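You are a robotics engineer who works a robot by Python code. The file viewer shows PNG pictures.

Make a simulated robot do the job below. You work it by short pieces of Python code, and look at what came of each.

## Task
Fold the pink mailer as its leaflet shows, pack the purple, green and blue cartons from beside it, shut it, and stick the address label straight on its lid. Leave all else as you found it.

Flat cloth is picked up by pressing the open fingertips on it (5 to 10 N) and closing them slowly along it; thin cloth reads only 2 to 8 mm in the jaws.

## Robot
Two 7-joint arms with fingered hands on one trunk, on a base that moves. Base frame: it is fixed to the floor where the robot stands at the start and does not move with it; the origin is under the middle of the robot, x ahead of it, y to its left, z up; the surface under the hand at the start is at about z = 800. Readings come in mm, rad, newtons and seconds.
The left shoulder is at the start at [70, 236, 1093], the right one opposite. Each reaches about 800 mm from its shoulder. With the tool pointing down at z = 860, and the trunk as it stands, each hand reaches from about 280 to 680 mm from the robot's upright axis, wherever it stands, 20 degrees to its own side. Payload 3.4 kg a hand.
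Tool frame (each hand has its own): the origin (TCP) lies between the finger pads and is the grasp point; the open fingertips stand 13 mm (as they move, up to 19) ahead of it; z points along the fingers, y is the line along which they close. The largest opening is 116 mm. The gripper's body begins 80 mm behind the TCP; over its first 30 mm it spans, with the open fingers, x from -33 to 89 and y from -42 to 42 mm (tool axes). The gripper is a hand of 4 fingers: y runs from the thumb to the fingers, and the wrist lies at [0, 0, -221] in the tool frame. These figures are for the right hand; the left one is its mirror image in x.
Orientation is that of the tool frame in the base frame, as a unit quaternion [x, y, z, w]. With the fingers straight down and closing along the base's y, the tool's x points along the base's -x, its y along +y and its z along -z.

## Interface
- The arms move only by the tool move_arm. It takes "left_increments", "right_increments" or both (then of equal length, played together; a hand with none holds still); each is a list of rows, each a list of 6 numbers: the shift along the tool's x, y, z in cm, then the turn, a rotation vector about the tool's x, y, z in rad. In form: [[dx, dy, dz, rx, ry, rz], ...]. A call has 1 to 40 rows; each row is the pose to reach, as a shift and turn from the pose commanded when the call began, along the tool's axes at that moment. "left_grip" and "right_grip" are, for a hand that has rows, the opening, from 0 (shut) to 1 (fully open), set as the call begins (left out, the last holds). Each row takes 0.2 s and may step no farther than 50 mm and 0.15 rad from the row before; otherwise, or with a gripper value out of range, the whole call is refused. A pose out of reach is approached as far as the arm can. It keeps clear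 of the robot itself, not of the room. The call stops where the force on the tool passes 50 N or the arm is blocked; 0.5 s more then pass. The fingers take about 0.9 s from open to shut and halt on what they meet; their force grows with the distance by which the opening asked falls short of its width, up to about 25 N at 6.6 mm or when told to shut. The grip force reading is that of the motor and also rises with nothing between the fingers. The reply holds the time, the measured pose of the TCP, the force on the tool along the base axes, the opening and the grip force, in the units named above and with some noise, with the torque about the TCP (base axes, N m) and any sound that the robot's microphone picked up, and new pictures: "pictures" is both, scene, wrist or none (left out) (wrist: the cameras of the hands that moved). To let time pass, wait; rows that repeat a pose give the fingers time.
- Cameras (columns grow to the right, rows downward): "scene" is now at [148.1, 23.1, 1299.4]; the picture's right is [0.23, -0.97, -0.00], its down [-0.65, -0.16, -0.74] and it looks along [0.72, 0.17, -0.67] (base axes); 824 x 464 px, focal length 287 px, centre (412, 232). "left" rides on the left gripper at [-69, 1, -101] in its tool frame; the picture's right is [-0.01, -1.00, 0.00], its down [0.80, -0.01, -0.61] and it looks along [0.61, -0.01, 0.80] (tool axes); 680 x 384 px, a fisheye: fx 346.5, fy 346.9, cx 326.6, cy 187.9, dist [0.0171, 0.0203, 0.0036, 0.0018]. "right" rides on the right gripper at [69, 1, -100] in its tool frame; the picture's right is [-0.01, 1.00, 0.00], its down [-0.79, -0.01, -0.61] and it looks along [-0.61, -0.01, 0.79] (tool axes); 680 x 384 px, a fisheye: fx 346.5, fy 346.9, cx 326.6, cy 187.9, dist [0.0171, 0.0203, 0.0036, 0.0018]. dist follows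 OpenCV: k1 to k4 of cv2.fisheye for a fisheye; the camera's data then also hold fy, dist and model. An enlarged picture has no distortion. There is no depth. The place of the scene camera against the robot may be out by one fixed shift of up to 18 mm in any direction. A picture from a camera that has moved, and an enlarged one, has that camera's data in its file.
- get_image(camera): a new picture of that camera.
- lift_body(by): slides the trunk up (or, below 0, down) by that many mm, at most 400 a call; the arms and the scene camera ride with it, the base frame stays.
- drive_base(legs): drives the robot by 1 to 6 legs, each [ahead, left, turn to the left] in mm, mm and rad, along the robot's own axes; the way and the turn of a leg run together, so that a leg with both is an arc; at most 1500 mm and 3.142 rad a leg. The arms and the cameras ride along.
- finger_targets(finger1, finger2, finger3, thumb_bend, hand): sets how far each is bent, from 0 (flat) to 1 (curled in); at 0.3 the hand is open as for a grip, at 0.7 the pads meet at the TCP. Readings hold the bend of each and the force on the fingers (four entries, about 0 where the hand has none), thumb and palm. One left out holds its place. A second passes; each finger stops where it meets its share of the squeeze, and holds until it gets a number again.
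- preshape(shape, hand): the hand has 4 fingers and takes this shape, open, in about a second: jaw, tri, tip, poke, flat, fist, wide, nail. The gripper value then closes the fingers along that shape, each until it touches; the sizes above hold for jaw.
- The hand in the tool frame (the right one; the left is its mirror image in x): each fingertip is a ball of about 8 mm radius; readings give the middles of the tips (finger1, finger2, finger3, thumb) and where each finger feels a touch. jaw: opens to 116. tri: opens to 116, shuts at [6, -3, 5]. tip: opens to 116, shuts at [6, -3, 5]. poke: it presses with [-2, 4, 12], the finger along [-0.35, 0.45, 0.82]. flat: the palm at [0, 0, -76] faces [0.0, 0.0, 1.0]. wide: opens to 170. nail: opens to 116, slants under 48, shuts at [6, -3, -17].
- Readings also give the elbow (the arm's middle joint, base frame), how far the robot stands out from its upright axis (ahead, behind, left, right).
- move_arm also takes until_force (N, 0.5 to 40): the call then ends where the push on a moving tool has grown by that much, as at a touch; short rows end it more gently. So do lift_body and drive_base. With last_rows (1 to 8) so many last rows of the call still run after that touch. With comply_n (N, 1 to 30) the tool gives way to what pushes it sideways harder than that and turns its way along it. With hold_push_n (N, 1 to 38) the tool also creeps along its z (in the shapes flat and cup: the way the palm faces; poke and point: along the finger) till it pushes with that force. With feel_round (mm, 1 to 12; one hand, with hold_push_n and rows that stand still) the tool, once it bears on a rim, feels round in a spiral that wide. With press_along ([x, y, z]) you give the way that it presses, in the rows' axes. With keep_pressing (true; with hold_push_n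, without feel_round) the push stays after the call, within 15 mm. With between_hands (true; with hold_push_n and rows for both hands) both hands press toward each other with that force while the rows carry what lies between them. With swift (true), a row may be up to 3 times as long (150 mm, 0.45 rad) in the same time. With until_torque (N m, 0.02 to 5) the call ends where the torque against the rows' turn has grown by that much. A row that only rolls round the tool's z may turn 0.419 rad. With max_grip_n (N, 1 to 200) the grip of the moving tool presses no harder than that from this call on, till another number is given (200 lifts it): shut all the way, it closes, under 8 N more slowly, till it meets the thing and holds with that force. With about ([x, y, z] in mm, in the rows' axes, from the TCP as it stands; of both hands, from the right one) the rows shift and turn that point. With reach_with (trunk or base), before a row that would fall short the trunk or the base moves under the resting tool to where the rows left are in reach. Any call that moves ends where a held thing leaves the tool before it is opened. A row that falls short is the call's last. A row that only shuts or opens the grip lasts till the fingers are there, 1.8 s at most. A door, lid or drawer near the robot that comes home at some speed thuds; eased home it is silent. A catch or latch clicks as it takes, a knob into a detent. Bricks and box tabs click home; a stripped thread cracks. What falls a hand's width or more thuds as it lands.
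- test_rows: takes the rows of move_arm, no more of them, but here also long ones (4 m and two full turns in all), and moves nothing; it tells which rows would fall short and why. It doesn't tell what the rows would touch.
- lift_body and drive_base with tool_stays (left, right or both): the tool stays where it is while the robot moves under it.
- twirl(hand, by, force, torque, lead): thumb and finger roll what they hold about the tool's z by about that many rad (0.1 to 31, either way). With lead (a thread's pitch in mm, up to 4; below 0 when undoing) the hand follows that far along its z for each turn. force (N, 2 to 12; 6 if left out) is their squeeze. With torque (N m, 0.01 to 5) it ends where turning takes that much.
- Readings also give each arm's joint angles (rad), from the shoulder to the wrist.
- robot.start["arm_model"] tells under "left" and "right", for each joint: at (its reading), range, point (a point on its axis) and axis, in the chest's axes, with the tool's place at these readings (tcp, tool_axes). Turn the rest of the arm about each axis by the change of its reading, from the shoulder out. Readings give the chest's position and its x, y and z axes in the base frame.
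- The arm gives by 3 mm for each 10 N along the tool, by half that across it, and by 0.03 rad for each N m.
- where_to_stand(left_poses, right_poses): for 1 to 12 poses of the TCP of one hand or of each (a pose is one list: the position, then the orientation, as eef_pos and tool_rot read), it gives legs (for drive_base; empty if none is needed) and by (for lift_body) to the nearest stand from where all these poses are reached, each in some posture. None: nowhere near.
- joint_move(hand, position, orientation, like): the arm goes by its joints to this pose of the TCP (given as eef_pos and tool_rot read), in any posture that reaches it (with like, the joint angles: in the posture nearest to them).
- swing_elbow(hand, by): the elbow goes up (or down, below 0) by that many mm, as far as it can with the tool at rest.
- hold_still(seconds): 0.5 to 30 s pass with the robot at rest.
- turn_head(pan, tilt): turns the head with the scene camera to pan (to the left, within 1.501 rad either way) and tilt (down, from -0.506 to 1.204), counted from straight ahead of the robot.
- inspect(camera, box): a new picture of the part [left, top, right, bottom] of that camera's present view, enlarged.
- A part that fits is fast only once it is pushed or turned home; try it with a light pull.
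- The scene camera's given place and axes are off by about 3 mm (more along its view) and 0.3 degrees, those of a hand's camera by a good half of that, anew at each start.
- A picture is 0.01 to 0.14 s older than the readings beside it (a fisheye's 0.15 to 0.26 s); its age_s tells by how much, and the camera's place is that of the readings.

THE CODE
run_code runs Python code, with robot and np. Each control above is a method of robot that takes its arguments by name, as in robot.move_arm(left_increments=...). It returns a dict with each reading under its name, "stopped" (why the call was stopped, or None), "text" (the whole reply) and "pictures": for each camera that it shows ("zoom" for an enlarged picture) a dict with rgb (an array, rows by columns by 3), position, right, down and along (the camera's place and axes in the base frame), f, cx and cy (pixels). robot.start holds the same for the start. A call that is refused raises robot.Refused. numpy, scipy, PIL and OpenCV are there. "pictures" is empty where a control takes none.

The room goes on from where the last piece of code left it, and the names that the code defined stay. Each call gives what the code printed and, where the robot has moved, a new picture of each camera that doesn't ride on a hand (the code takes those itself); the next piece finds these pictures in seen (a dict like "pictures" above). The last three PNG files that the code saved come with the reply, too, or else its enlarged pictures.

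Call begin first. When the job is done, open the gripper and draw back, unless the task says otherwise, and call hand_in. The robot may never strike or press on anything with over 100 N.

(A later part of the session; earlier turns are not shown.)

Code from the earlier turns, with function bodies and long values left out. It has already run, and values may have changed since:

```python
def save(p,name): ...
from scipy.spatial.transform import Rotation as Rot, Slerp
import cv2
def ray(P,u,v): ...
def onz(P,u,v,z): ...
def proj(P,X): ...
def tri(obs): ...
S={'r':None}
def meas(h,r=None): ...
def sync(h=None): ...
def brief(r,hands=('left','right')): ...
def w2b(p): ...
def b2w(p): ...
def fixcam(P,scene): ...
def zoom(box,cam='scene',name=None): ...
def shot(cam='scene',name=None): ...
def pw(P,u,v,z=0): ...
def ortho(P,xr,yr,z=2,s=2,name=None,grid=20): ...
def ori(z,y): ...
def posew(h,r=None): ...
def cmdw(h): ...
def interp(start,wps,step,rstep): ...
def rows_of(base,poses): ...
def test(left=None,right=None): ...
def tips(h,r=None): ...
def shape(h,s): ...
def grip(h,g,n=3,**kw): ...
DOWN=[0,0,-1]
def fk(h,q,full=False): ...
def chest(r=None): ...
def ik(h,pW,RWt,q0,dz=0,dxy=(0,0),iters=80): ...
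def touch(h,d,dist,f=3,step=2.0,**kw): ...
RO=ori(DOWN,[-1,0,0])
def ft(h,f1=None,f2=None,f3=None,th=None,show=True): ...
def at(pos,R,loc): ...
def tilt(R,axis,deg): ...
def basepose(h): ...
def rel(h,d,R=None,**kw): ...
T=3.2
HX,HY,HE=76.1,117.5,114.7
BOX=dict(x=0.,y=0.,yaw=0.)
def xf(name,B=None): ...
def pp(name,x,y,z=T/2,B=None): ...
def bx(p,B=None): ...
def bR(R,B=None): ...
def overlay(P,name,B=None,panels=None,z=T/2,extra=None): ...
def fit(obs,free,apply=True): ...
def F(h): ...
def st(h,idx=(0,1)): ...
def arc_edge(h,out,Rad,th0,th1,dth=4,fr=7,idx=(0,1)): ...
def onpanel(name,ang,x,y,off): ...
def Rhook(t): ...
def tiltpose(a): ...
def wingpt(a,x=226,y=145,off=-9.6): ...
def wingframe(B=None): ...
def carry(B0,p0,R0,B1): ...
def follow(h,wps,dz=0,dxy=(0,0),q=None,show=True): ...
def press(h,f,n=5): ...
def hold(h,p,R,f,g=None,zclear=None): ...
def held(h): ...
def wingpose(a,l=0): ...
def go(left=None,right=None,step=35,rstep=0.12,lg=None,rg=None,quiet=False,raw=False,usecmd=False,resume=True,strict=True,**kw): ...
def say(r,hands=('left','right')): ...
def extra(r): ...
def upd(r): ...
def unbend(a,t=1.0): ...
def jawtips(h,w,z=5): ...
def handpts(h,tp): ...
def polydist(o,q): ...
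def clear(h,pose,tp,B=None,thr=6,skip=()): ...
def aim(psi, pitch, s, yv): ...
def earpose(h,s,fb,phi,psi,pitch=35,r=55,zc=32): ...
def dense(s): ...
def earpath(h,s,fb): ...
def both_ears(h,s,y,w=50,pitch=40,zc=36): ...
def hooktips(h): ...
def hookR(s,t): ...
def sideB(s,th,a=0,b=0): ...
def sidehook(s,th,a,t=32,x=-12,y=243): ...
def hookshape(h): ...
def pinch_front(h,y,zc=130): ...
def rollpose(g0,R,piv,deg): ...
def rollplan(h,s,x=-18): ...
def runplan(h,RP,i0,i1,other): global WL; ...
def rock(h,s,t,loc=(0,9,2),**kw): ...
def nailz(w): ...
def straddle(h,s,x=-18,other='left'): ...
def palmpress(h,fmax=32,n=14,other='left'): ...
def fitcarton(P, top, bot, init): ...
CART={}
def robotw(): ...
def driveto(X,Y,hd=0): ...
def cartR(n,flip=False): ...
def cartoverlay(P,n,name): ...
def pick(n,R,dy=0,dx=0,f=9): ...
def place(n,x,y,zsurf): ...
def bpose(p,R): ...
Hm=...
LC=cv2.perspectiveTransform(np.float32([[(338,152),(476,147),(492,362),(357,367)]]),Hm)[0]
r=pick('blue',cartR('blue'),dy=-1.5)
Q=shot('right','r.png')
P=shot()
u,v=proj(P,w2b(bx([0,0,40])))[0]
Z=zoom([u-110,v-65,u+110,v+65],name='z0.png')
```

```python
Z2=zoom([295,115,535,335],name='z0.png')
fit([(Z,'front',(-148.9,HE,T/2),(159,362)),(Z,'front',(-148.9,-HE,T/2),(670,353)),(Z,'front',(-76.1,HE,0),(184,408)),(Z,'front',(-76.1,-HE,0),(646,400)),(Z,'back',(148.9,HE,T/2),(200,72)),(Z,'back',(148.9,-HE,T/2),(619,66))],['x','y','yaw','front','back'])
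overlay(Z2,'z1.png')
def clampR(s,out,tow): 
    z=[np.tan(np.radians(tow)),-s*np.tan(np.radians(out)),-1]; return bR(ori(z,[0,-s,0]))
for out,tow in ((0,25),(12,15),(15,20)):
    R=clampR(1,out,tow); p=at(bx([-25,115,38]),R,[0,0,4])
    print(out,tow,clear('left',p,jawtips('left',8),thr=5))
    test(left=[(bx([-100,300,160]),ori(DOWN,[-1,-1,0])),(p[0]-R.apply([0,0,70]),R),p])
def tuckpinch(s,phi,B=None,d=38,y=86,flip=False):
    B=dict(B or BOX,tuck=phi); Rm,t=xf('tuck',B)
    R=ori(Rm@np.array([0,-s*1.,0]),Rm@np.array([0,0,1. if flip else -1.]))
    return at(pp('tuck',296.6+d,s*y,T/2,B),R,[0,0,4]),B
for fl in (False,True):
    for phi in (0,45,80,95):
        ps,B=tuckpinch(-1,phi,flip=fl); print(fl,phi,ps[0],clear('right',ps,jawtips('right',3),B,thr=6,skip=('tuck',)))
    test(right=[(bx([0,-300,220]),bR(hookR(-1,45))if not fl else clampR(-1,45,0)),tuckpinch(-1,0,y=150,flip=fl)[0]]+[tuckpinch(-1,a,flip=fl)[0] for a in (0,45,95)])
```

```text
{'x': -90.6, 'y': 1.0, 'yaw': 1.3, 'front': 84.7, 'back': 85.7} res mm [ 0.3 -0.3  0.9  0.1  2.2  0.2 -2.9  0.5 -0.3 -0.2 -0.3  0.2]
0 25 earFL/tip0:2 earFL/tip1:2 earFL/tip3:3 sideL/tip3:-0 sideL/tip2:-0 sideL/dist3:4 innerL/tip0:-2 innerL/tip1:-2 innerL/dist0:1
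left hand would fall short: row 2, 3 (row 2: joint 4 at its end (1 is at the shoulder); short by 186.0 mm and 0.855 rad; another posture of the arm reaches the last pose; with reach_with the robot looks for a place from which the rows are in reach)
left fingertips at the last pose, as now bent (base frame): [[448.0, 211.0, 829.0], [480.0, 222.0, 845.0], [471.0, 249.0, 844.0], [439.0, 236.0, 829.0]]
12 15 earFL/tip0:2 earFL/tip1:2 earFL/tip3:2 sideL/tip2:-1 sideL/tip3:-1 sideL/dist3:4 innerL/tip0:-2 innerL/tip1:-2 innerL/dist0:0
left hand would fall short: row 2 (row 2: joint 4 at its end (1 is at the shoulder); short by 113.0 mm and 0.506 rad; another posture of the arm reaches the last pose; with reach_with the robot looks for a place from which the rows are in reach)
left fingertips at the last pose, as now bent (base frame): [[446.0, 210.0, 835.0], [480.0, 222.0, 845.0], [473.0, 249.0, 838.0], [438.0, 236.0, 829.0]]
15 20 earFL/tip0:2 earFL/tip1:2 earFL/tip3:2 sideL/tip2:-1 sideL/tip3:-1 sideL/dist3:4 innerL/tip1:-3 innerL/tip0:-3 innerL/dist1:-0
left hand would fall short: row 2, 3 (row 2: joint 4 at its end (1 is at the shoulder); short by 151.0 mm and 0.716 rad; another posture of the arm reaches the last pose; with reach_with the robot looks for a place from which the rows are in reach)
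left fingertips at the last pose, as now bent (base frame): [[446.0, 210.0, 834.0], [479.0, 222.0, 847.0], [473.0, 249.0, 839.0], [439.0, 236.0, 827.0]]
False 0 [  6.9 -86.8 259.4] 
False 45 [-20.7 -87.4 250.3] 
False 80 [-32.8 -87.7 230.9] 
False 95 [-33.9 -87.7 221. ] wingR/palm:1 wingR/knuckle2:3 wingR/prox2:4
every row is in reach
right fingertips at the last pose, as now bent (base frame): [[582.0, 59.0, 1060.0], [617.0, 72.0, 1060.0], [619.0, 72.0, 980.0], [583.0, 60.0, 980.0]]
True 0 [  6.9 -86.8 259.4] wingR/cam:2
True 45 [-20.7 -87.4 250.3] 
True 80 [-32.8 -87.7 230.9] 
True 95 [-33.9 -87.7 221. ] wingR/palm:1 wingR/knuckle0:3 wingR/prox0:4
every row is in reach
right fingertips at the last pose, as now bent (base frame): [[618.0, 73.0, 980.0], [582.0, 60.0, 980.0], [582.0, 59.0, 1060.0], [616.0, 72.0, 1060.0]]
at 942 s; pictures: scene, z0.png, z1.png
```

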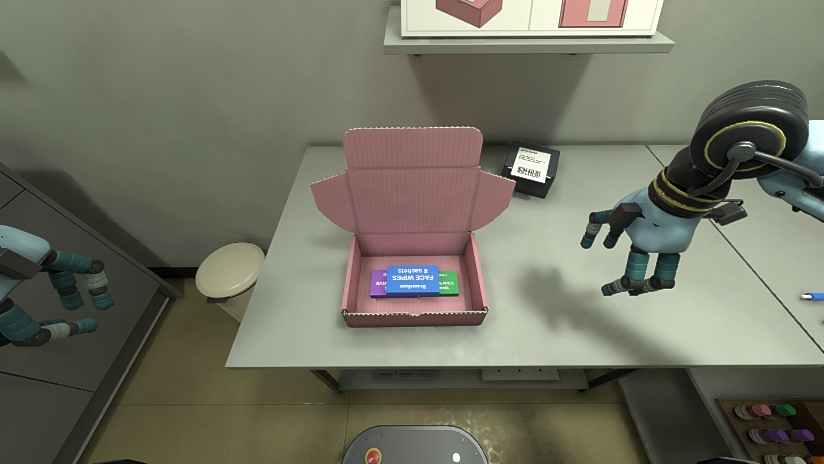

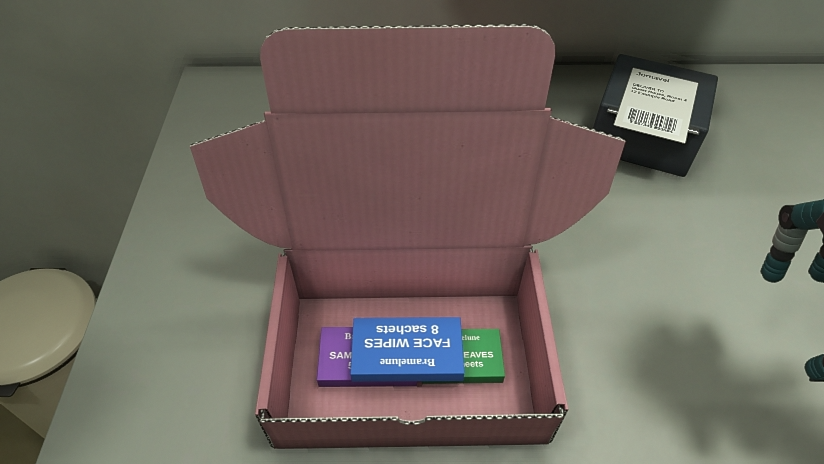

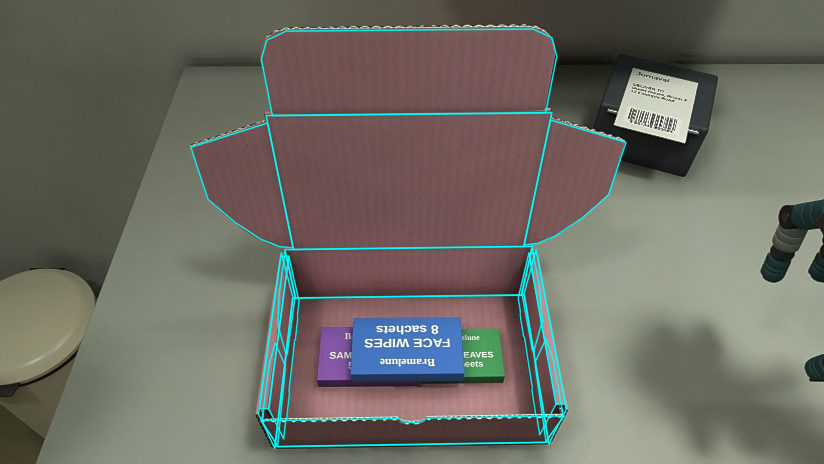

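```python
import inspect as _ins
print(BOX)
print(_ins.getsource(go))
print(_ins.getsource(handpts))
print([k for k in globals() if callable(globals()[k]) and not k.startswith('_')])
P=shot('scene','s.png'); overlay(P,'o.png')
import os; print(sorted(os.listdir('.'),key=os.path.getmtime)[-60:]); print(os.getcwd())
```

```text
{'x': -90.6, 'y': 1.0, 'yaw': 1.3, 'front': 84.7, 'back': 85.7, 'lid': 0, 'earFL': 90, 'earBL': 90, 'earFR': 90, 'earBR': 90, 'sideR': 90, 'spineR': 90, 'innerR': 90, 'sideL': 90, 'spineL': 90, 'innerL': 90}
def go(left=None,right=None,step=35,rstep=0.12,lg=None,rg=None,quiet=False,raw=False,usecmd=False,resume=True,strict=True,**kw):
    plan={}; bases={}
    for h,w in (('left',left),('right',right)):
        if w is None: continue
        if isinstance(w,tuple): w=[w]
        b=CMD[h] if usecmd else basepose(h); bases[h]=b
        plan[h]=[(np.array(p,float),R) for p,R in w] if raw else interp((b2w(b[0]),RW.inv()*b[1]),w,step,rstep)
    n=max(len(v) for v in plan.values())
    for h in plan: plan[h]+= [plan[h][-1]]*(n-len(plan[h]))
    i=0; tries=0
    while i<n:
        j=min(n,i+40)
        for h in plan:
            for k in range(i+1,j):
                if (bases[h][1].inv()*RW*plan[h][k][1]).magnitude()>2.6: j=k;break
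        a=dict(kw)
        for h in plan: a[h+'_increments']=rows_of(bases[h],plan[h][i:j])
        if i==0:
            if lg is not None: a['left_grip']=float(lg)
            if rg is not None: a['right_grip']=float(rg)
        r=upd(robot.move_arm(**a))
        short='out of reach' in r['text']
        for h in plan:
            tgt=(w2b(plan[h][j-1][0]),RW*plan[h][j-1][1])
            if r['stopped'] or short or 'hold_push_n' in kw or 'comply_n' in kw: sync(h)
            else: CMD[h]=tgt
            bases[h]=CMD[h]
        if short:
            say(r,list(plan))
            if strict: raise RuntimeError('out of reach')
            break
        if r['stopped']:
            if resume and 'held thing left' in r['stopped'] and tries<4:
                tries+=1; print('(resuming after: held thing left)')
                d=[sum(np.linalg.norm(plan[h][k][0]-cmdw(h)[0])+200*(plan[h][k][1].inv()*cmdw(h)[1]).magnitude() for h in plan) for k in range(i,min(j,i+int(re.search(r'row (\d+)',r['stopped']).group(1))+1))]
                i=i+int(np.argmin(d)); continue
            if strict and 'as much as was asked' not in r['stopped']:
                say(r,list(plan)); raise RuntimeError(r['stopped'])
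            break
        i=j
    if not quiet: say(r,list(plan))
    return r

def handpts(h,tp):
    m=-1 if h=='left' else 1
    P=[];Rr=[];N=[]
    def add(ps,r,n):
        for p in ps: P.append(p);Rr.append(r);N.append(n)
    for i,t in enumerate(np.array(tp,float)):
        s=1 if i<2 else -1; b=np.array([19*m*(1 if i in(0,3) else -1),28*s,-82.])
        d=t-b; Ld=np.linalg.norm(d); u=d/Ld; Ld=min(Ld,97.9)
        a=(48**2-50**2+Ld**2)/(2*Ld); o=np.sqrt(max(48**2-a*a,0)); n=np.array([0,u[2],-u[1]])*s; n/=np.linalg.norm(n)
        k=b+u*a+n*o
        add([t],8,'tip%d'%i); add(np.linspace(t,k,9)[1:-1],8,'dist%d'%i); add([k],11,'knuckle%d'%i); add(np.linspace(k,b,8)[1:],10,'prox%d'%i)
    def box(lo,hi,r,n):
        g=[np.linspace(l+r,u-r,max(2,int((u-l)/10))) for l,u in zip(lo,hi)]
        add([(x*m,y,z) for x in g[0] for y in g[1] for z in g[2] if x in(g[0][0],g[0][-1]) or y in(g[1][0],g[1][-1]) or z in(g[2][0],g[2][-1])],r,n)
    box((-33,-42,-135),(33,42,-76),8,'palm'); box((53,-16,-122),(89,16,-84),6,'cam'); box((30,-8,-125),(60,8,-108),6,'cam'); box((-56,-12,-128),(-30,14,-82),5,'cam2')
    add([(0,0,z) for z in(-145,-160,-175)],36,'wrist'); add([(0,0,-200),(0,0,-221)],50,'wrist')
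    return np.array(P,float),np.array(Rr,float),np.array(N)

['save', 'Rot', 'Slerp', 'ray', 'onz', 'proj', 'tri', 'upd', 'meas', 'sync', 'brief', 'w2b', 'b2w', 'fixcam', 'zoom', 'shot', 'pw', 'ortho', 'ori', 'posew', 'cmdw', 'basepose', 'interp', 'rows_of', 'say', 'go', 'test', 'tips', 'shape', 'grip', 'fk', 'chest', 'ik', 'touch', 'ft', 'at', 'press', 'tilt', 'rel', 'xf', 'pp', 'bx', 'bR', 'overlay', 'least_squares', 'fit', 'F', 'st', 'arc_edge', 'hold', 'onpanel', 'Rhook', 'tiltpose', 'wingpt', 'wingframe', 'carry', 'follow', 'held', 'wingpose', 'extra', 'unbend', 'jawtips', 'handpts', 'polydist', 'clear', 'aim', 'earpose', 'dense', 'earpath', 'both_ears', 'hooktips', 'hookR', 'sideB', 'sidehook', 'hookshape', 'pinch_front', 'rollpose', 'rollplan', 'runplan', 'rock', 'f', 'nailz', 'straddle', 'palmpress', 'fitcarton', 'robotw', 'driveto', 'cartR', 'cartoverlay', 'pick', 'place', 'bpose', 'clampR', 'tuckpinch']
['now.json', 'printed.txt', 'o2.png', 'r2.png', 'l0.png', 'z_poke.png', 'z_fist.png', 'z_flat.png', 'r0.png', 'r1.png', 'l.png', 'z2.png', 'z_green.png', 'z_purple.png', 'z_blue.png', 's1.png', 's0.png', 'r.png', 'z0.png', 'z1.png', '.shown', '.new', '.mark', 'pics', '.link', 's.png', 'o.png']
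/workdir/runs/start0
at 942 s; pictures: s.png, o.png
```

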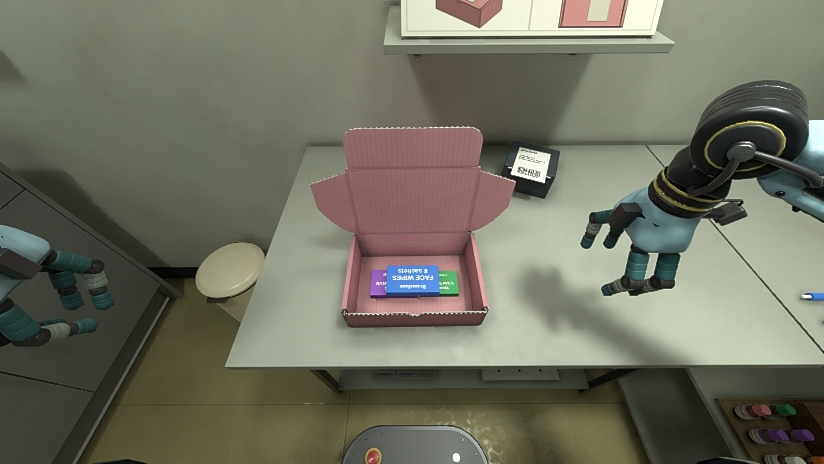

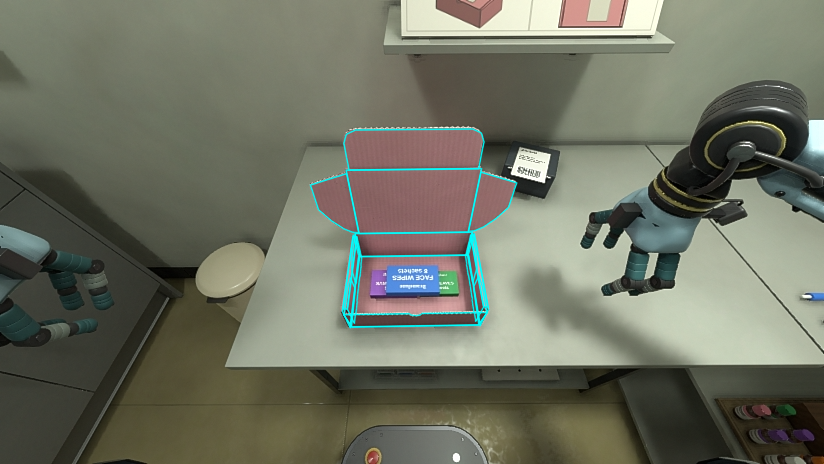

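```python
r=upd(robot.turn_head(pan=-0.35,tilt=0.1))
P=shot('scene','s.png')
```

```text
at 944 s; pictures: scene, s.png
```

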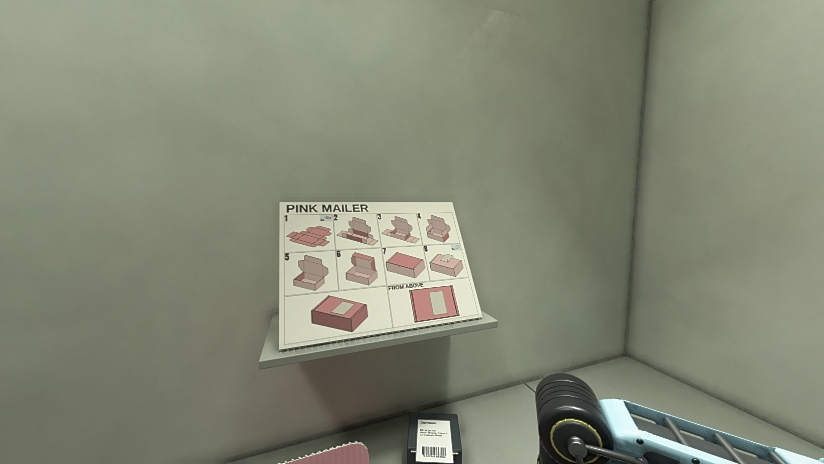

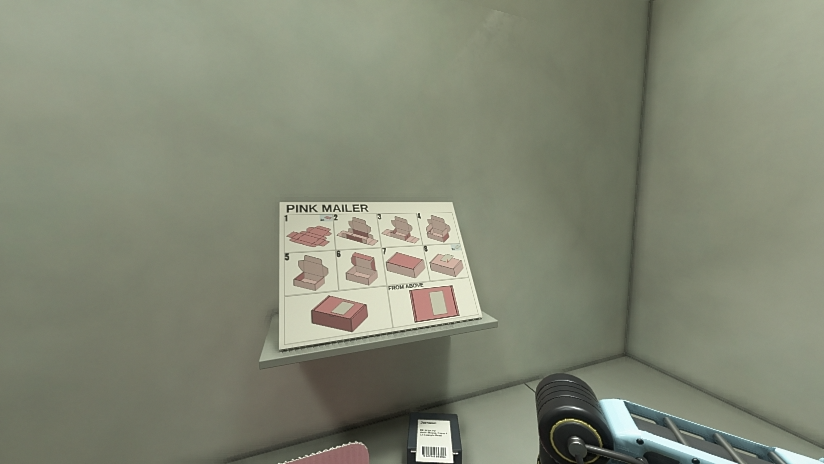

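```python
Za=zoom([280,240,385,300],name='z0.png')
Zb=zoom([375,236,480,296],name='z1.png')
Zc=zoom([290,270,490,350],name='z2.png')
```

```text
at 944 s; pictures: z0.png, z1.png, z2.png
```

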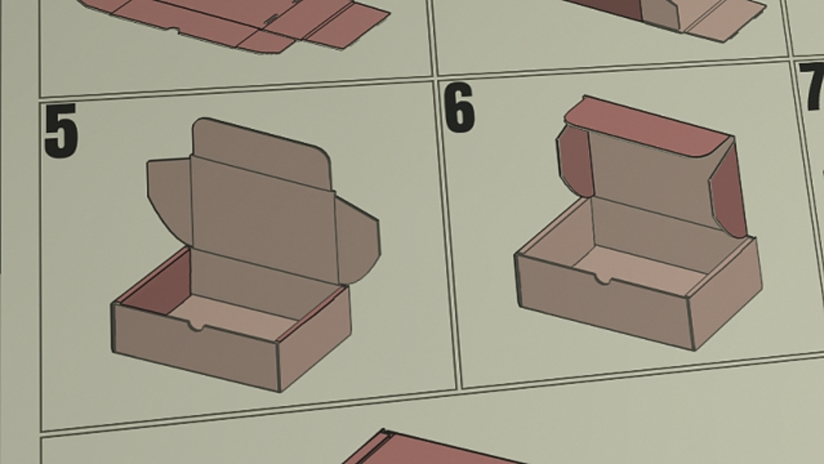

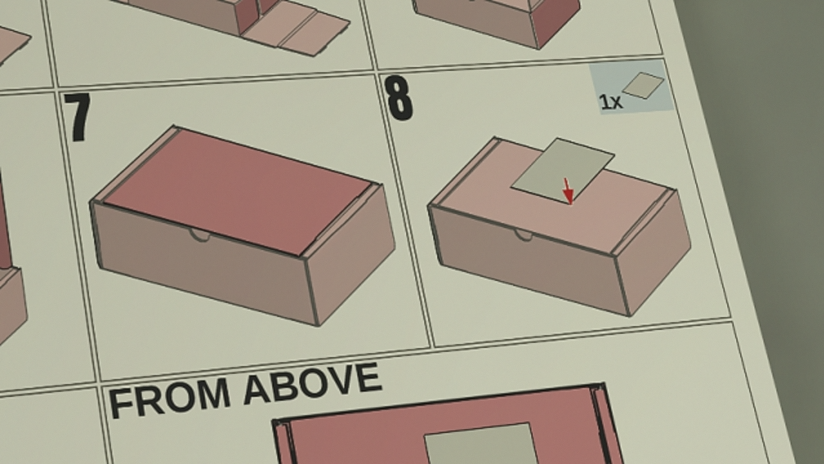

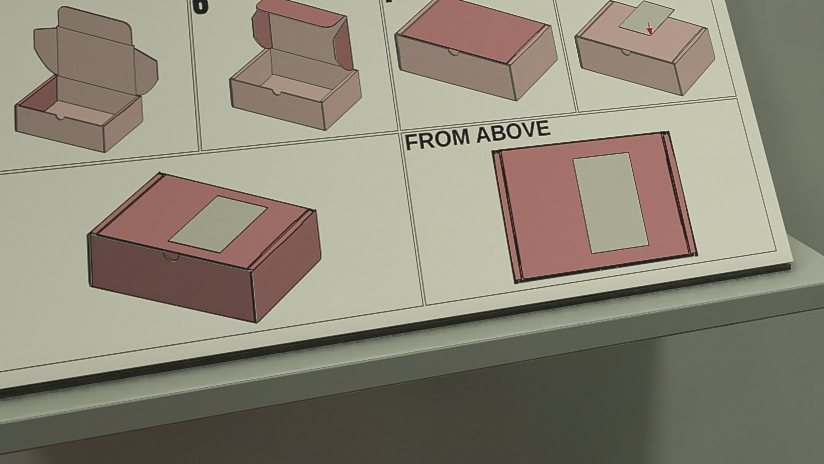

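```python
r=upd(robot.turn_head(pan=0,tilt=0.9)); sync('left'); sync('right')
def wallhold(s,X=-25,t=15,z=48,up=0,B=None):
    R=hookR(s,t); p=bx([X,s*115,z],B)-R.apply([0,0,up])
    return at(p,R,[0,0,5])
for t in (10,15,20):
    print('t',t,'open',clear('left',wallhold(1,t=t),jawtips('left',44)),'| shut',clear('left',wallhold(1,t=t),jawtips('left',11)))
    test(left=[wallhold(1,t=t,up=70),wallhold(1,t=t)])
test(right=[(bx([0,-300,220]),hookR(-1,45)),tuckpinch(-1,0,y=150)[0]]+[tuckpinch(-1,p)[0] for p in (0,30,60,90,100)])
for p in (0,45,90,100,110):
    ps,B=tuckpinch(-1,p); print(p,ps[0].round(),clear('right',ps,jawtips('right',3),B))
print(posew('left')[0],posew('right')[0])
```

```text
t 10 open  | shut earFL/tip2:3 earFL/tip3:4 earFL/tip1:4 sideL/tip0:1 sideL/tip1:1 sideL/dist0:6 innerL/tip2:-1 innerL/tip3:-1 innerL/dist2:2
every row is in reach
left fingertips at the last pose, as now bent (base frame): [[473.0, 247.0, 847.0], [437.0, 235.0, 847.0], [447.0, 208.0, 851.0], [482.0, 222.0, 852.0]]
t 15 open  | shut earFL/tip2:3 earFL/tip3:3 earFL/tip1:4 sideL/tip0:1 sideL/tip1:1 sideL/dist0:6 spineL/dist2:6 spineL/dist3:6 innerL/tip2:-1 innerL/tip3:-1 innerL/dist2:1
every row is in reach
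left fingertips at the last pose, as now bent (base frame): [[473.0, 247.0, 846.0], [438.0, 234.0, 846.0], [447.0, 209.0, 852.0], [482.0, 222.0, 853.0]]
t 20 open  | shut earFL/tip2:3 earFL/tip3:3 earFL/tip1:3 sideL/tip0:1 sideL/tip1:1 sideL/tip2:6 spineL/dist3:4 spineL/dist2:4 innerL/tip2:-2 innerL/tip3:-2 innerL/dist2:-0
every row is in reach
left fingertips at the last pose, as now bent (base frame): [[474.0, 247.0, 845.0], [438.0, 234.0, 845.0], [446.0, 209.0, 853.0], [482.0, 223.0, 854.0]]
every row is in reach
right fingertips at the last pose, as now bent (base frame): [[579.0, 59.0, 1054.0], [615.0, 71.0, 1058.0], [623.0, 73.0, 978.0], [588.0, 62.0, 974.0]]
0 [  7. -87. 259.] tuck/tip0:-0 tuck/tip1:-0 tuck/tip2:-0
45 [-21. -87. 250.] tuck/tip2:-0 tuck/tip3:-0 tuck/tip1:-0
90 [-34. -88. 224.] tuck/tip2:-0 tuck/tip3:-0 tuck/tip0:-0 wingR/palm:4
100 [-34. -88. 218.] lid/dist2:5 tuck/tip0:-0 tuck/tip1:-0 tuck/tip2:-0 wingR/palm:-2 wingR/knuckle2:-1 wingR/prox2:1
110 [-33. -88. 211.] lid/dist2:-1 lid/tip2:5 tuck/tip0:-0 tuck/tip1:-0 tuck/tip2:-0 wingR/knuckle2:-8 wingR/prox2:-7 wingR/palm:-6
[-224.9  403.4  190.2] [-129.1 -290.9  150.7]
at 945 s; pictures: scene
```

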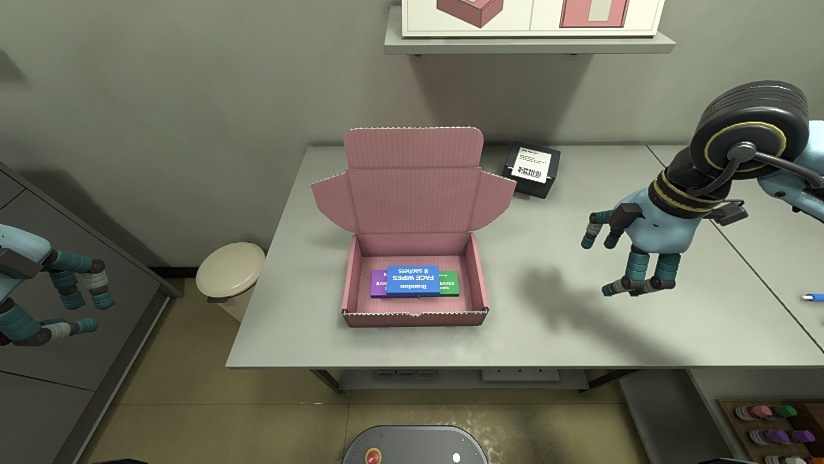

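```python
go(left=[wallhold(1,t=15,up=80)],lg=0.38)
go(left=[wallhold(1,t=15)],step=15)
print(tips('left'))
Z=zoom([300,200,460,340],name='z0.png'); shot('left','l.png');
```

```text
t=948.7 stop=
 left p=[-116.1  135.3  130.6] z=[ 0.01 -0.25 -0.97] y=[-0.02  0.97 -0.25] F=[ 0.6  0.2 -0.3] w=44.2 ff=[0.0, 0.0, 0.1, 0.0, 0.1, 0.0] 
t=950.3 stop=
 left p=[-118.4  115.    51.7] z=[ 0.01 -0.26 -0.97] y=[-0.02  0.97 -0.26] F=[-0.1 -0.3 -0.2] w=44.2 ff=[0.1, 0.0, 0.1, 0.1, 0.0, 0.1] 
[[-100.1  143.3   39. ]
 [-138.   142.2   39.3]
 [-137.1   83.7   54.4]
 [ -98.7   84.9   54.9]]
at 950 s; pictures: scene, z0.png, l.png
```

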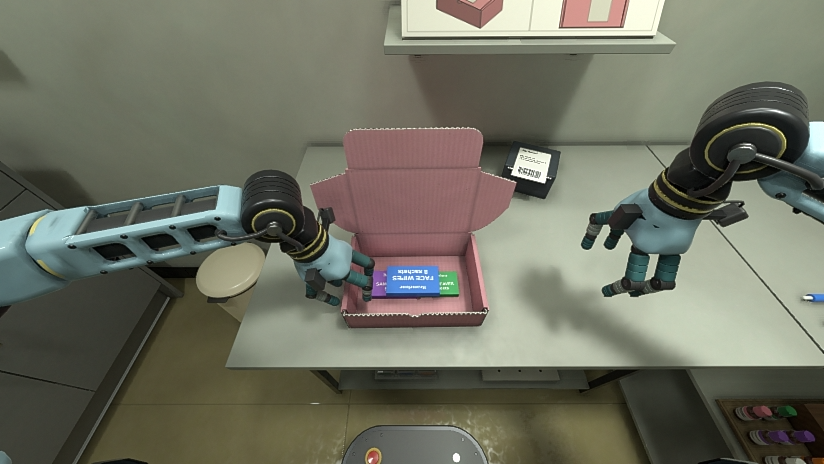

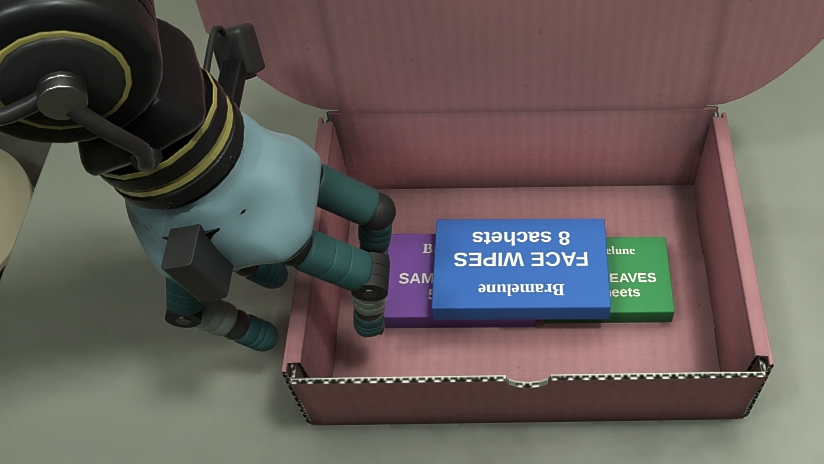

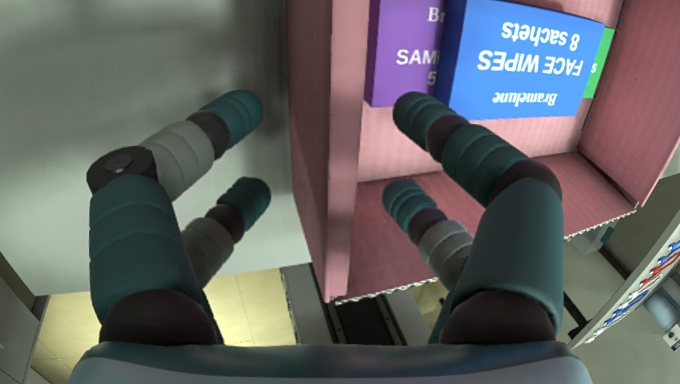

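```python
r=grip('left',0,n=6,max_grip_n=14); say(r,['left']); print(tips('left'))
press('left',4)
go(right=[(bx([0,-300,220]),hookR(-1,45)),tuckpinch(-1,0,y=160)[0]],rg=0.3)
print(F('left'),S['r'].get('left_still pressing with'))
P=shot('scene'); Z=zoom([290,100,560,340]); overlay(Z,'o.png'); Pr=shot('right'); overlay(Pr,'r.png')
```

```text
t=952.8 stop=
 left p=[-118.6  114.8   51.7] z=[ 0.01 -0.26 -0.97] y=[-0.02  0.97 -0.26] F=[ 0.1 -0.   0.1] w=5.5 ff=[13.7, 13.0, 12.8, 0.0, 13.8, 0.1] [[-19.5, 5.1, 6.5], [19.7, 6.1, 5.7], [18.6, -4.5, 3.5], [-19.1, -3.7, 3.6]]
[[ -99.8  125.    45.1]
 [-137.6  124.    45.1]
 [-137.4  104.2   49.5]
 [ -99.2  105.2   50.5]]
left pressing [-0.4  1.1  4.3] [-119.5  113.6   50.9] [14.5, 13.8, 12.9, 0.0]
t=960.9 stop=
 right p=[   9.1 -161.8  256.8] z=[-0.02  1.    0.  ] y=[ 1.    0.02 -0.08] F=[-0.1 -0.9 -0.6] w=35.1 ff=[0.1, 0.0, 0.0, 0.0, 0.1, 0.0] 
[1.  0.9 2.9] 4
at 961 s; pictures: scene, o.png, r.png
```

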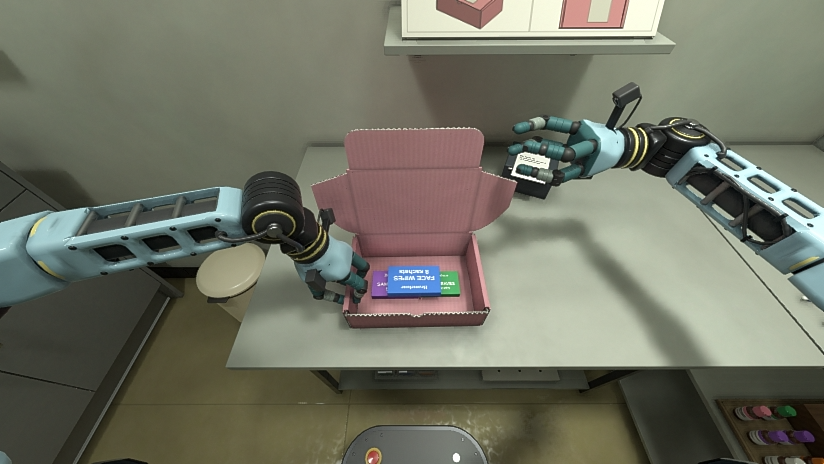

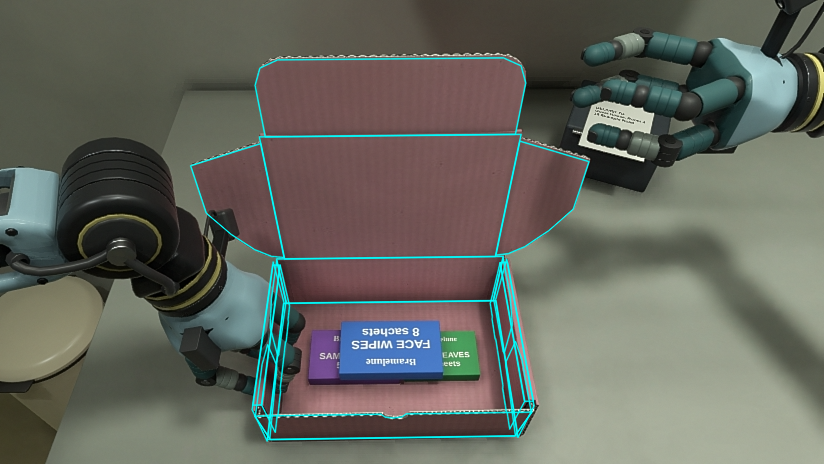

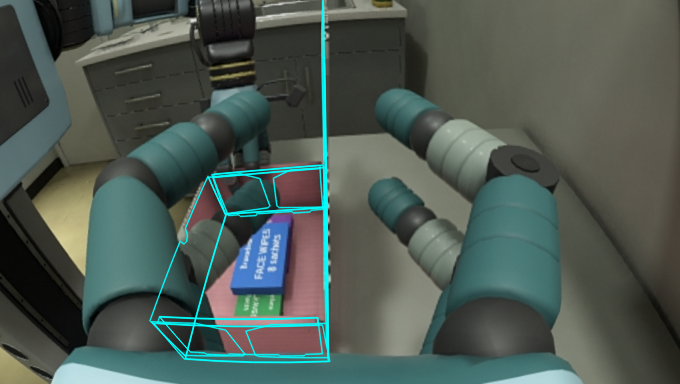

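```python
BOX.update(x=-91.0,y=-0.5)
go(right=[tuckpinch(-1,0)[0]],step=20)
r=grip('right',0,n=6,max_grip_n=20); say(r,['right'])
r=go(right=[tuckpinch(-1,p)[0] for p in range(5,46,5)],rstep=0.1,usecmd=True)
print(F('left'),S['r'].get('left_still pressing with'),r.get('right_torque'))
B=dict(BOX,tuck=45)
Z=zoom([290,100,560,340]); overlay(Z,'o.png',B); Pr=shot('right'); overlay(Pr,'r.png',B)
```

```text
t=962.2 stop=
 right p=[  6.  -88.  257.7] z=[-0.02  1.    0.  ] y=[ 1.    0.02 -0.07] F=[-0.5 -0.6 -0.2] w=35.1 ff=[0.1, 0.1, 0.1, 0.1, 0.0, 0.0] 
t=965.6 stop=
 right p=[  6.  -87.9 257.6] z=[-0.02  1.    0.  ] y=[ 1.    0.02 -0.07] F=[-0.1  1.4  0. ] w=3.2 ff=[17.7, 16.9, 16.2, 0.0, 18.5, 0.0] [[19.0, -0.2, 4.0], [-19.5, 0.1, 4.0], [-19.3, -3.1, 3.1], [18.3, -3.0, 2.7]]
t=967.8 stop=
 right p=[-16.8 -89.2 254.6] z=[-0.02  1.    0.  ] y=[0.87 0.01 0.5 ] F=[-0.9  0.1  8.6] w=3.0 ff=[20.7, 15.9, 18.3, 0.1, 15.4, 0.1] [[19.7, 1.4, 3.8], [-17.5, -2.0, 2.5], [-18.1, -5.4, 3.1], [17.8, -2.1, 3.0]]
  >> right hand out of reach, approached as far as the arm can: row 8 (row 8: joint 7 at its end (1 is at the shoulder); short by 3.0 mm and 0.105 rad)
Traceback (most recent call last):
  File "code121", line 4, in <module>
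    r=go(right=[tuckpinch(-1,p)[0] for p in range(5,46,5)],rstep=0.1,usecmd=True)
  File "code53", line 33, in go
    if strict: raise RuntimeError('out of reach')
               ^^^^^^^^^^^^^^^^^^^^^^^^^^^^^^^^^^
RuntimeError: out of reach
at 968 s; pictures: scene
```

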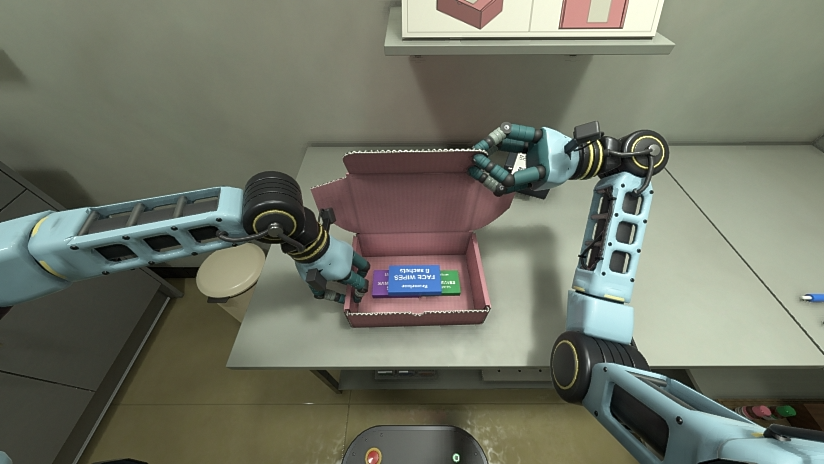

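```python
r=S['r']; print({k:r[k] for k in r if 'joint' in k or 'elbow' in k or 'torque' in k or 'chest' in k}); print(F('left'),F('right'))
print([ (j['range']) for j in robot.start['arm_model']['right']['joints']] if isinstance(robot.start['arm_model']['right'],dict) and 'joints' in robot.start['arm_model']['right'] else robot.start['arm_model']['right'])
B=dict(BOX,tuck=35)
Z=zoom([290,100,560,340]); overlay(Z,'o.png',B); Pr=shot('right'); overlay(Pr,'r.png',B)
```

```text
{'left_torque': [0.11, 0.0, 0.05], 'left_joint angles': [1.365, 0.984, -1.56, 2.208, -1.676, 1.258, -0.34], 'left_elbow': [228.4, 504.6, 1088.4], 'right_torque': [0.0, 0.22, 0.0], 'right_joint angles': [0.492, -0.002, 0.229, 1.733, -1.527, 1.805, -3.002], 'right_elbow': [432.6, -158.6, 897.7], "right joints allow a turn about the tool's z of": [6.283, 0.0], 'chest position': [142.5, 0.7, 1123.6], 'chest axes': [[0.9495, 0.3137, -0.001], [-0.3137, 0.9495, -0.0002], [0.0009, 0.0005, 1.0]]}
[ 2.  -1.4  5.3] [-0.9  0.1  8.6]
{'at': [1.80589, 0.64891, -1.22784, 1.72124, -1.29015, 2.01062, 2.73912], 'range': [[-1.15192, 2.96706], [-0.40143, 2.56563], [-2.56563, 2.56563], [0.03491, 2.51327], [-2.86234, 2.86234], [-2.00713, 2.00713], [-3.00197, 3.00197]], 'point': [[66.6, -169.5, 0.2], [66.6, -236.4, 0.2], [130.2, -286.0, 15.6], [292.0, -380.2, 64.8], [350.2, -313.3, 113.7], [422.9, -141.5, 202.0], [423.2, -141.5, 147.0]], 'axis': [[0.0, -1.0, -0.0003], [0.2359, 0.0003, -0.9718], [0.7743, -0.6043, 0.1878], [-0.4196, -0.2682, 0.8672], [0.3522, 0.8324, 0.4279], [-0.92, 0.3918, -0.0047], [0.0053, 0.0003, -1.0]], 'slides': [False, False, False, False, False, False, False], 'tcp': [424.0, -141.4, -19.4], 'tool_axes': [[-1.0, 0.0001, -0.0053], [0.0001, 1.0, 0.0003], [0.0053, 0.0003, -1.0]]}
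at 968 s; pictures: o.png, r.png
```

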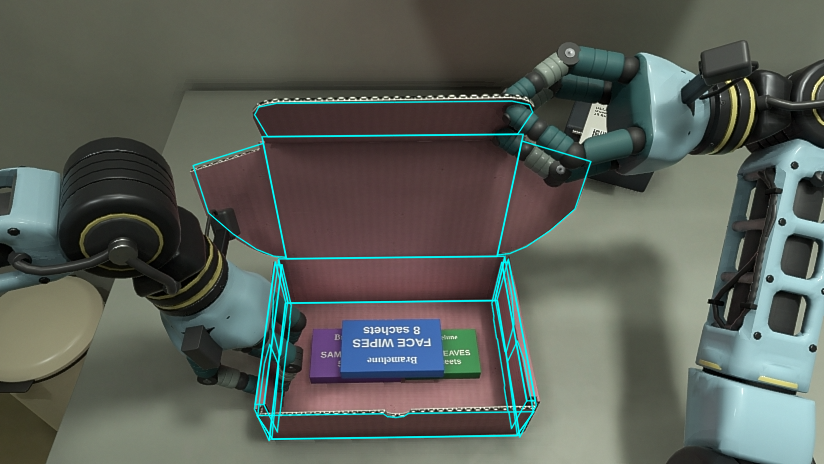

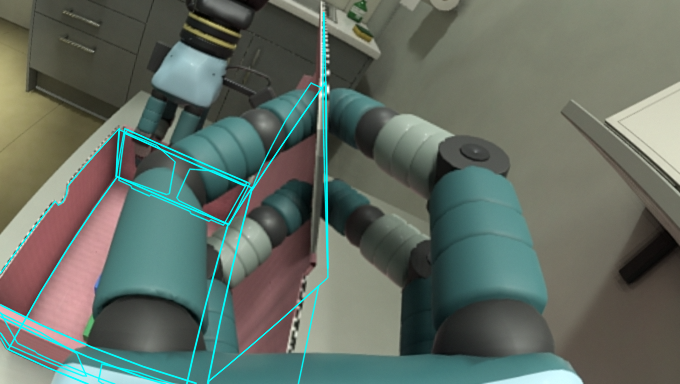

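```python
for y in (86,90):
  for p in (5,15,35,60,90,100,110):
    ps,B=tuckpinch(-1,p,flip=True,y=y,d=42); print(y,p,ps[0].round(),clear('right',ps,jawtips('right',3),B), '|', clear('right',ps,jawtips('right',35),B) if p<40 else '')
print(b2w(np.array(S['r']['right_elbow'])))
t=test(right=[tuckpinch(-1,p)[0] for p in (40,50,60,70,80,90,95)])
```

```text
86 5 [  3. -88. 263.] tuck/tip3:-0 tuck/tip1:-0 tuck/tip2:-0 wingR/cam:3 | wingR/cam:3
86 15 [ -4. -89. 263.] tuck/tip0:-0 tuck/tip1:-0 tuck/tip3:-0 wingR/cam:2 | wingR/cam:2
86 35 [-18. -89. 258.] tuck/tip1:-0 tuck/tip0:-0 tuck/tip2:-0 wingR/cam:5 | wingR/cam:5
86 60 [-31. -89. 245.] tuck/tip0:-0 tuck/tip3:-0 tuck/tip2:-0 | 
86 90 [-38. -89. 225.] tuck/tip3:-0 tuck/tip1:-0 tuck/tip2:-0 | 
86 100 [-38. -89. 217.] tuck/tip0:-0 tuck/tip2:-0 tuck/tip1:-0 wingR/palm:2 wingR/knuckle0:3 wingR/prox0:5 | 
86 110 [-37. -89. 210.] lid/dist0:3 tuck/tip1:-0 tuck/tip3:-0 tuck/tip0:-0 wingR/knuckle0:-4 wingR/palm:-4 wingR/prox0:-3 | 
90 5 [  3. -92. 263.] tuck/tip3:-0 tuck/tip1:-0 tuck/tip2:-0 | 
90 15 [ -4. -93. 263.] tuck/tip0:-0 tuck/tip1:-0 tuck/tip3:-0 | 
90 35 [-18. -93. 258.] tuck/tip1:-0 tuck/tip0:-0 tuck/tip2:-0 | 
90 60 [-31. -93. 245.] tuck/tip0:-0 tuck/tip3:-0 tuck/tip2:-0 | 
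90 90 [-38. -93. 225.] tuck/tip3:-0 tuck/tip1:-0 tuck/tip2:-0 | 
90 100 [-38. -93. 217.] tuck/tip2:-0 tuck/tip0:-0 tuck/tip3:-0 wingR/knuckle0:3 wingR/palm:4 wingR/prox0:5 | 
90 110 [-37. -93. 210.] lid/dist0:4 tuck/tip0:-0 tuck/tip1:-0 tuck/tip3:-0 wingR/knuckle0:-4 wingR/prox0:-3 wingR/palm:-0 | 
[-262.5 -244.9   97.7]
right hand would fall short: row 1, 2, 3, 4, 5, 6, 7 (row 1: joint 7 at its end (1 is at the shoulder); short by 3.0 mm and 0.105 rad; another posture of the arm reaches the last pose; with reach_with the robot looks for a place from which the rows are in reach)
right fingertips at the last pose, as now bent (base frame): [[584.0, 58.0, 1025.0], [620.0, 70.0, 1023.0], [620.0, 70.0, 1010.0], [584.0, 57.0, 1012.0]]
at 968 s; pictures: scene
```

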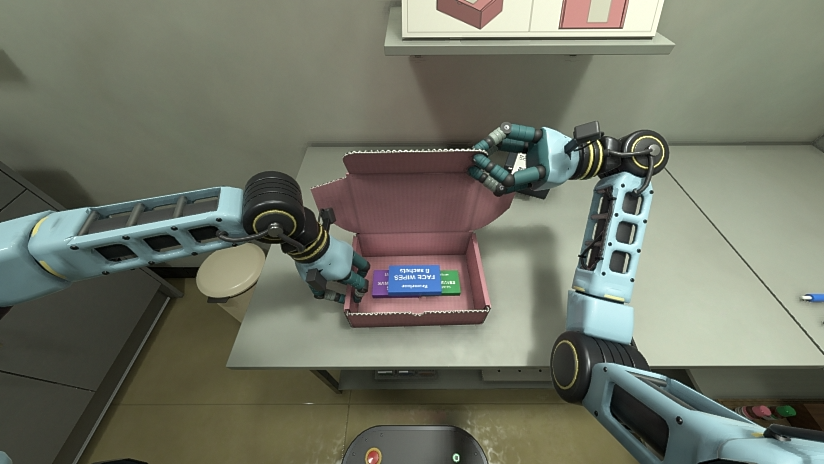

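```python
sync('right')
go(right=[tuckpinch(-1,p)[0] for p in (28,22,16)],rstep=0.1)
grip('right',0.35,n=4)
p0,R0=tuckpinch(-1,16,y=190)[0]
go(right=[(p0,R0)],step=25)
wp=[(p0,R0*Rot.from_rotvec([0,0,a])) for a in np.linspace(0,np.pi,7)[1:]]
t=test(right=wp)
print(F('left'),S['r'].get('left_still pressing with'),S['r']['right_joint angles'],S['r']["right joints allow a turn about the tool's z of"])
Pr=shot('right'); overlay(Pr,'r.png',dict(BOX,tuck=12))
```

```text
t=969.4 stop=
 right p=[ -2.3 -89.2 258.1] z=[-0.02  1.    0.  ] y=[0.98 0.02 0.21] F=[ 1.  -0.3  3.7] w=3.3 ff=[18.5, 17.6, 17.5, 0.0, 17.6, 0.1] [[19.4, 1.4, 3.8], [-18.3, -0.9, 3.3], [-19.2, -4.8, 3.1], [17.2, -2.2, 2.8]]
t=972.8 stop=
 right p=[   0.1 -192.   257. ] z=[-0.02  1.   -0.01] y=[0.98 0.02 0.2 ] F=[ 0.8 -1.3 -0.3] w=41.0 ff=[0.0, 0.0, 0.0, 0.0, 0.1, 0.1] 
right hand would fall short: row 6 (row 6: joint 6, 7 at its end (1 is at the shoulder); short by 2.0 mm and 2.845 rad; another posture of the arm reaches the last pose; with reach_with the robot looks for a place from which the rows are in reach)
right fingertips at the last pose, as now bent (base frame): [[640.0, -31.0, 1034.0], [633.0, -34.0, 1071.0], [685.0, -15.0, 1083.0], [693.0, -13.0, 1045.0]]
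[-0.5  0.3  3.7] 4 [0.56, 0.351, 0.22, 1.506, -1.222, 1.813, -2.775] [6.283, -0.175]
at 973 s; pictures: scene, r.png
```

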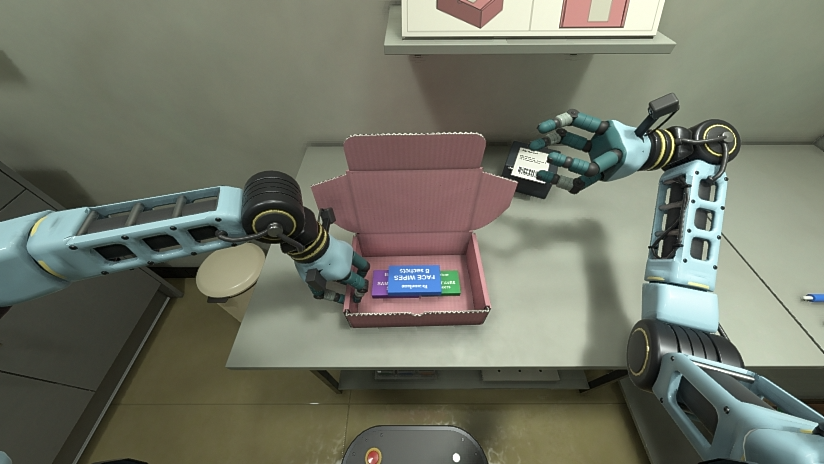

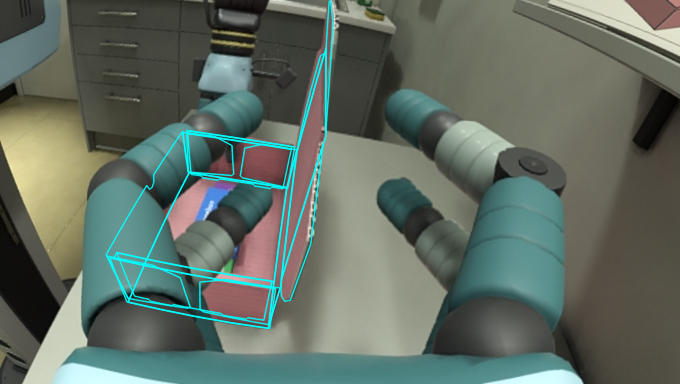

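```python
go(right=[(p0,R0*Rot.from_rotvec([0,0,a])) for a in np.linspace(0,np.pi,7)[1:]],rstep=0.14)
def tp2(p,y=89): return tuckpinch(-1,p,flip=True,y=y,d=40)[0]
go(right=[tp2(9,y=150)],step=25,rg=0.3)
print(S['r']['right_joint angles'],b2w(np.array(S['r']['right_elbow'])))
t=test(right=[tp2(9,y=120),tp2(9)]+[tp2(p) for p in range(15,106,6)])
Pr=shot('right'); overlay(Pr,'r.png',dict(BOX,tuck=9))
```

```text
t=978.6 stop=
 right p=[  -1.2 -191.8  258.4] z=[-0.03  1.    0.  ] y=[-0.98 -0.03 -0.2 ] F=[-0.1 -0.1 -0.1] w=41.0 ff=[0.1, 0.0, 0.1, 0.0, 0.0, 0.0] 
t=979.6 stop=
 right p=[   3.6 -150.7  259.6] z=[-0.02  1.    0.  ] y=[-1.   -0.02 -0.08] F=[1.2 0.1 0.4] w=33.5 ff=[0.0, 0.0, 0.0, 0.0, 0.0, 0.0] 
[0.592, 0.77, -0.318, 1.569, -0.766, 1.358, 0.279] [-284.5 -421.7  174.5]
every row is in reach
right fingertips at the last pose, as now bent (base frame): [[622.0, 69.0, 993.0], [587.0, 57.0, 986.0], [578.0, 54.0, 1035.0], [613.0, 66.0, 1042.0]]
at 980 s; pictures: scene, r.png
```

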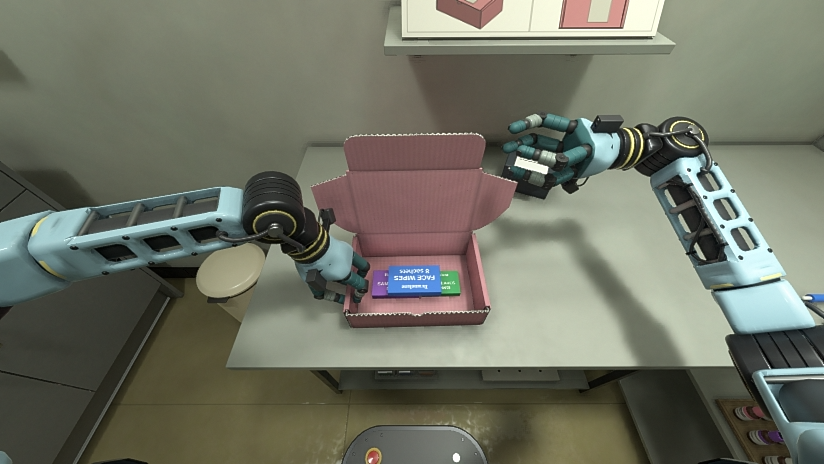

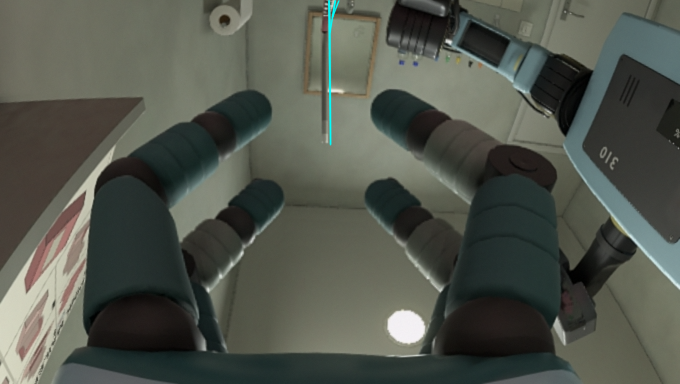

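```python
go(right=[tp2(9)],step=20)
r=grip('right',0,n=6,max_grip_n=20); say(r,['right'])
off=np.zeros(3)
for a,b in ((9,30),(30,52),(52,74),(74,95)):
    r=go(right=[(tp2(p)[0]+off,tp2(p)[1]) for p in np.linspace(a,b,5)[1:]],rstep=0.11,usecmd=True,quiet=True)
    f=F('right'); print(b,'FR',f,'FL',F('left'),'tq',r['right_torque'],'err',(posew('right')[0]-tp2(b)[0]).round(1),r['right_finger forces'][:4] if 'right_finger forces' in r else '',S['r'].get('left_still pressing with'))
    off[2]+=np.clip((f[2]-1)*0.25,-1.5,1.5)
B=dict(BOX,tuck=95)
Z=zoom([290,100,560,340]); overlay(Z,'o.png',B); Pr=shot('right'); overlay(Pr,'r.png',B)
```

```text
t=980.9 stop=
 right p=[  0.2 -91.6 261.2] z=[-0.02  1.    0.  ] y=[-1.   -0.02 -0.08] F=[-0.6 -0.5  0.3] w=34.0 ff=[0.1, 0.0, 0.1, 0.0, 0.1, 0.0] 
t=983.7 stop=
 right p=[  0.1 -91.3 261.2] z=[-0.02  1.    0.  ] y=[-1.   -0.02 -0.08] F=[-0.   1.5  0. ] w=0.0 ff=[19.0, 17.5, 18.4, 0.0, 18.0, 0.1] [[18.9, 2.7, 4.4], [-18.8, 2.1, 3.8], [-19.0, -1.1, 3.4], [19.2, 0.2, 3.5]]
30 FR [-0.8  0.9  2.9] FL [ 1.  -0.3  3.6] tq [-0.04, 0.24, 0.04] err [-0.8 -0.4  1.4] [20.6, 16.4, 21.6, 0.0] 4
52 FR [-0.8  0.8  7.4] FL [ 1.4 -0.   5.3] tq [0.07, 0.07, 0.03] err [-0.9 -1.1  1.7] [18.0, 16.9, 21.0, 0.0] 4
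74 FR [-1.2  0.1  6.2] FL [3.3 0.1 5.8] tq [0.08, 0.12, 0.09] err [ 1.6 -1.3  1.7] [18.0, 17.3, 21.0, 0.0] 4
95 FR [-0.7  1.4  3.8] FL [-0.2 -2.2  4.5] tq [0.03, 0.02, 0.1] err [-1.1 -0.4  3.5] [17.9, 17.6, 20.8, 0.0] 4
at 989 s; pictures: scene, o.png, r.png
```

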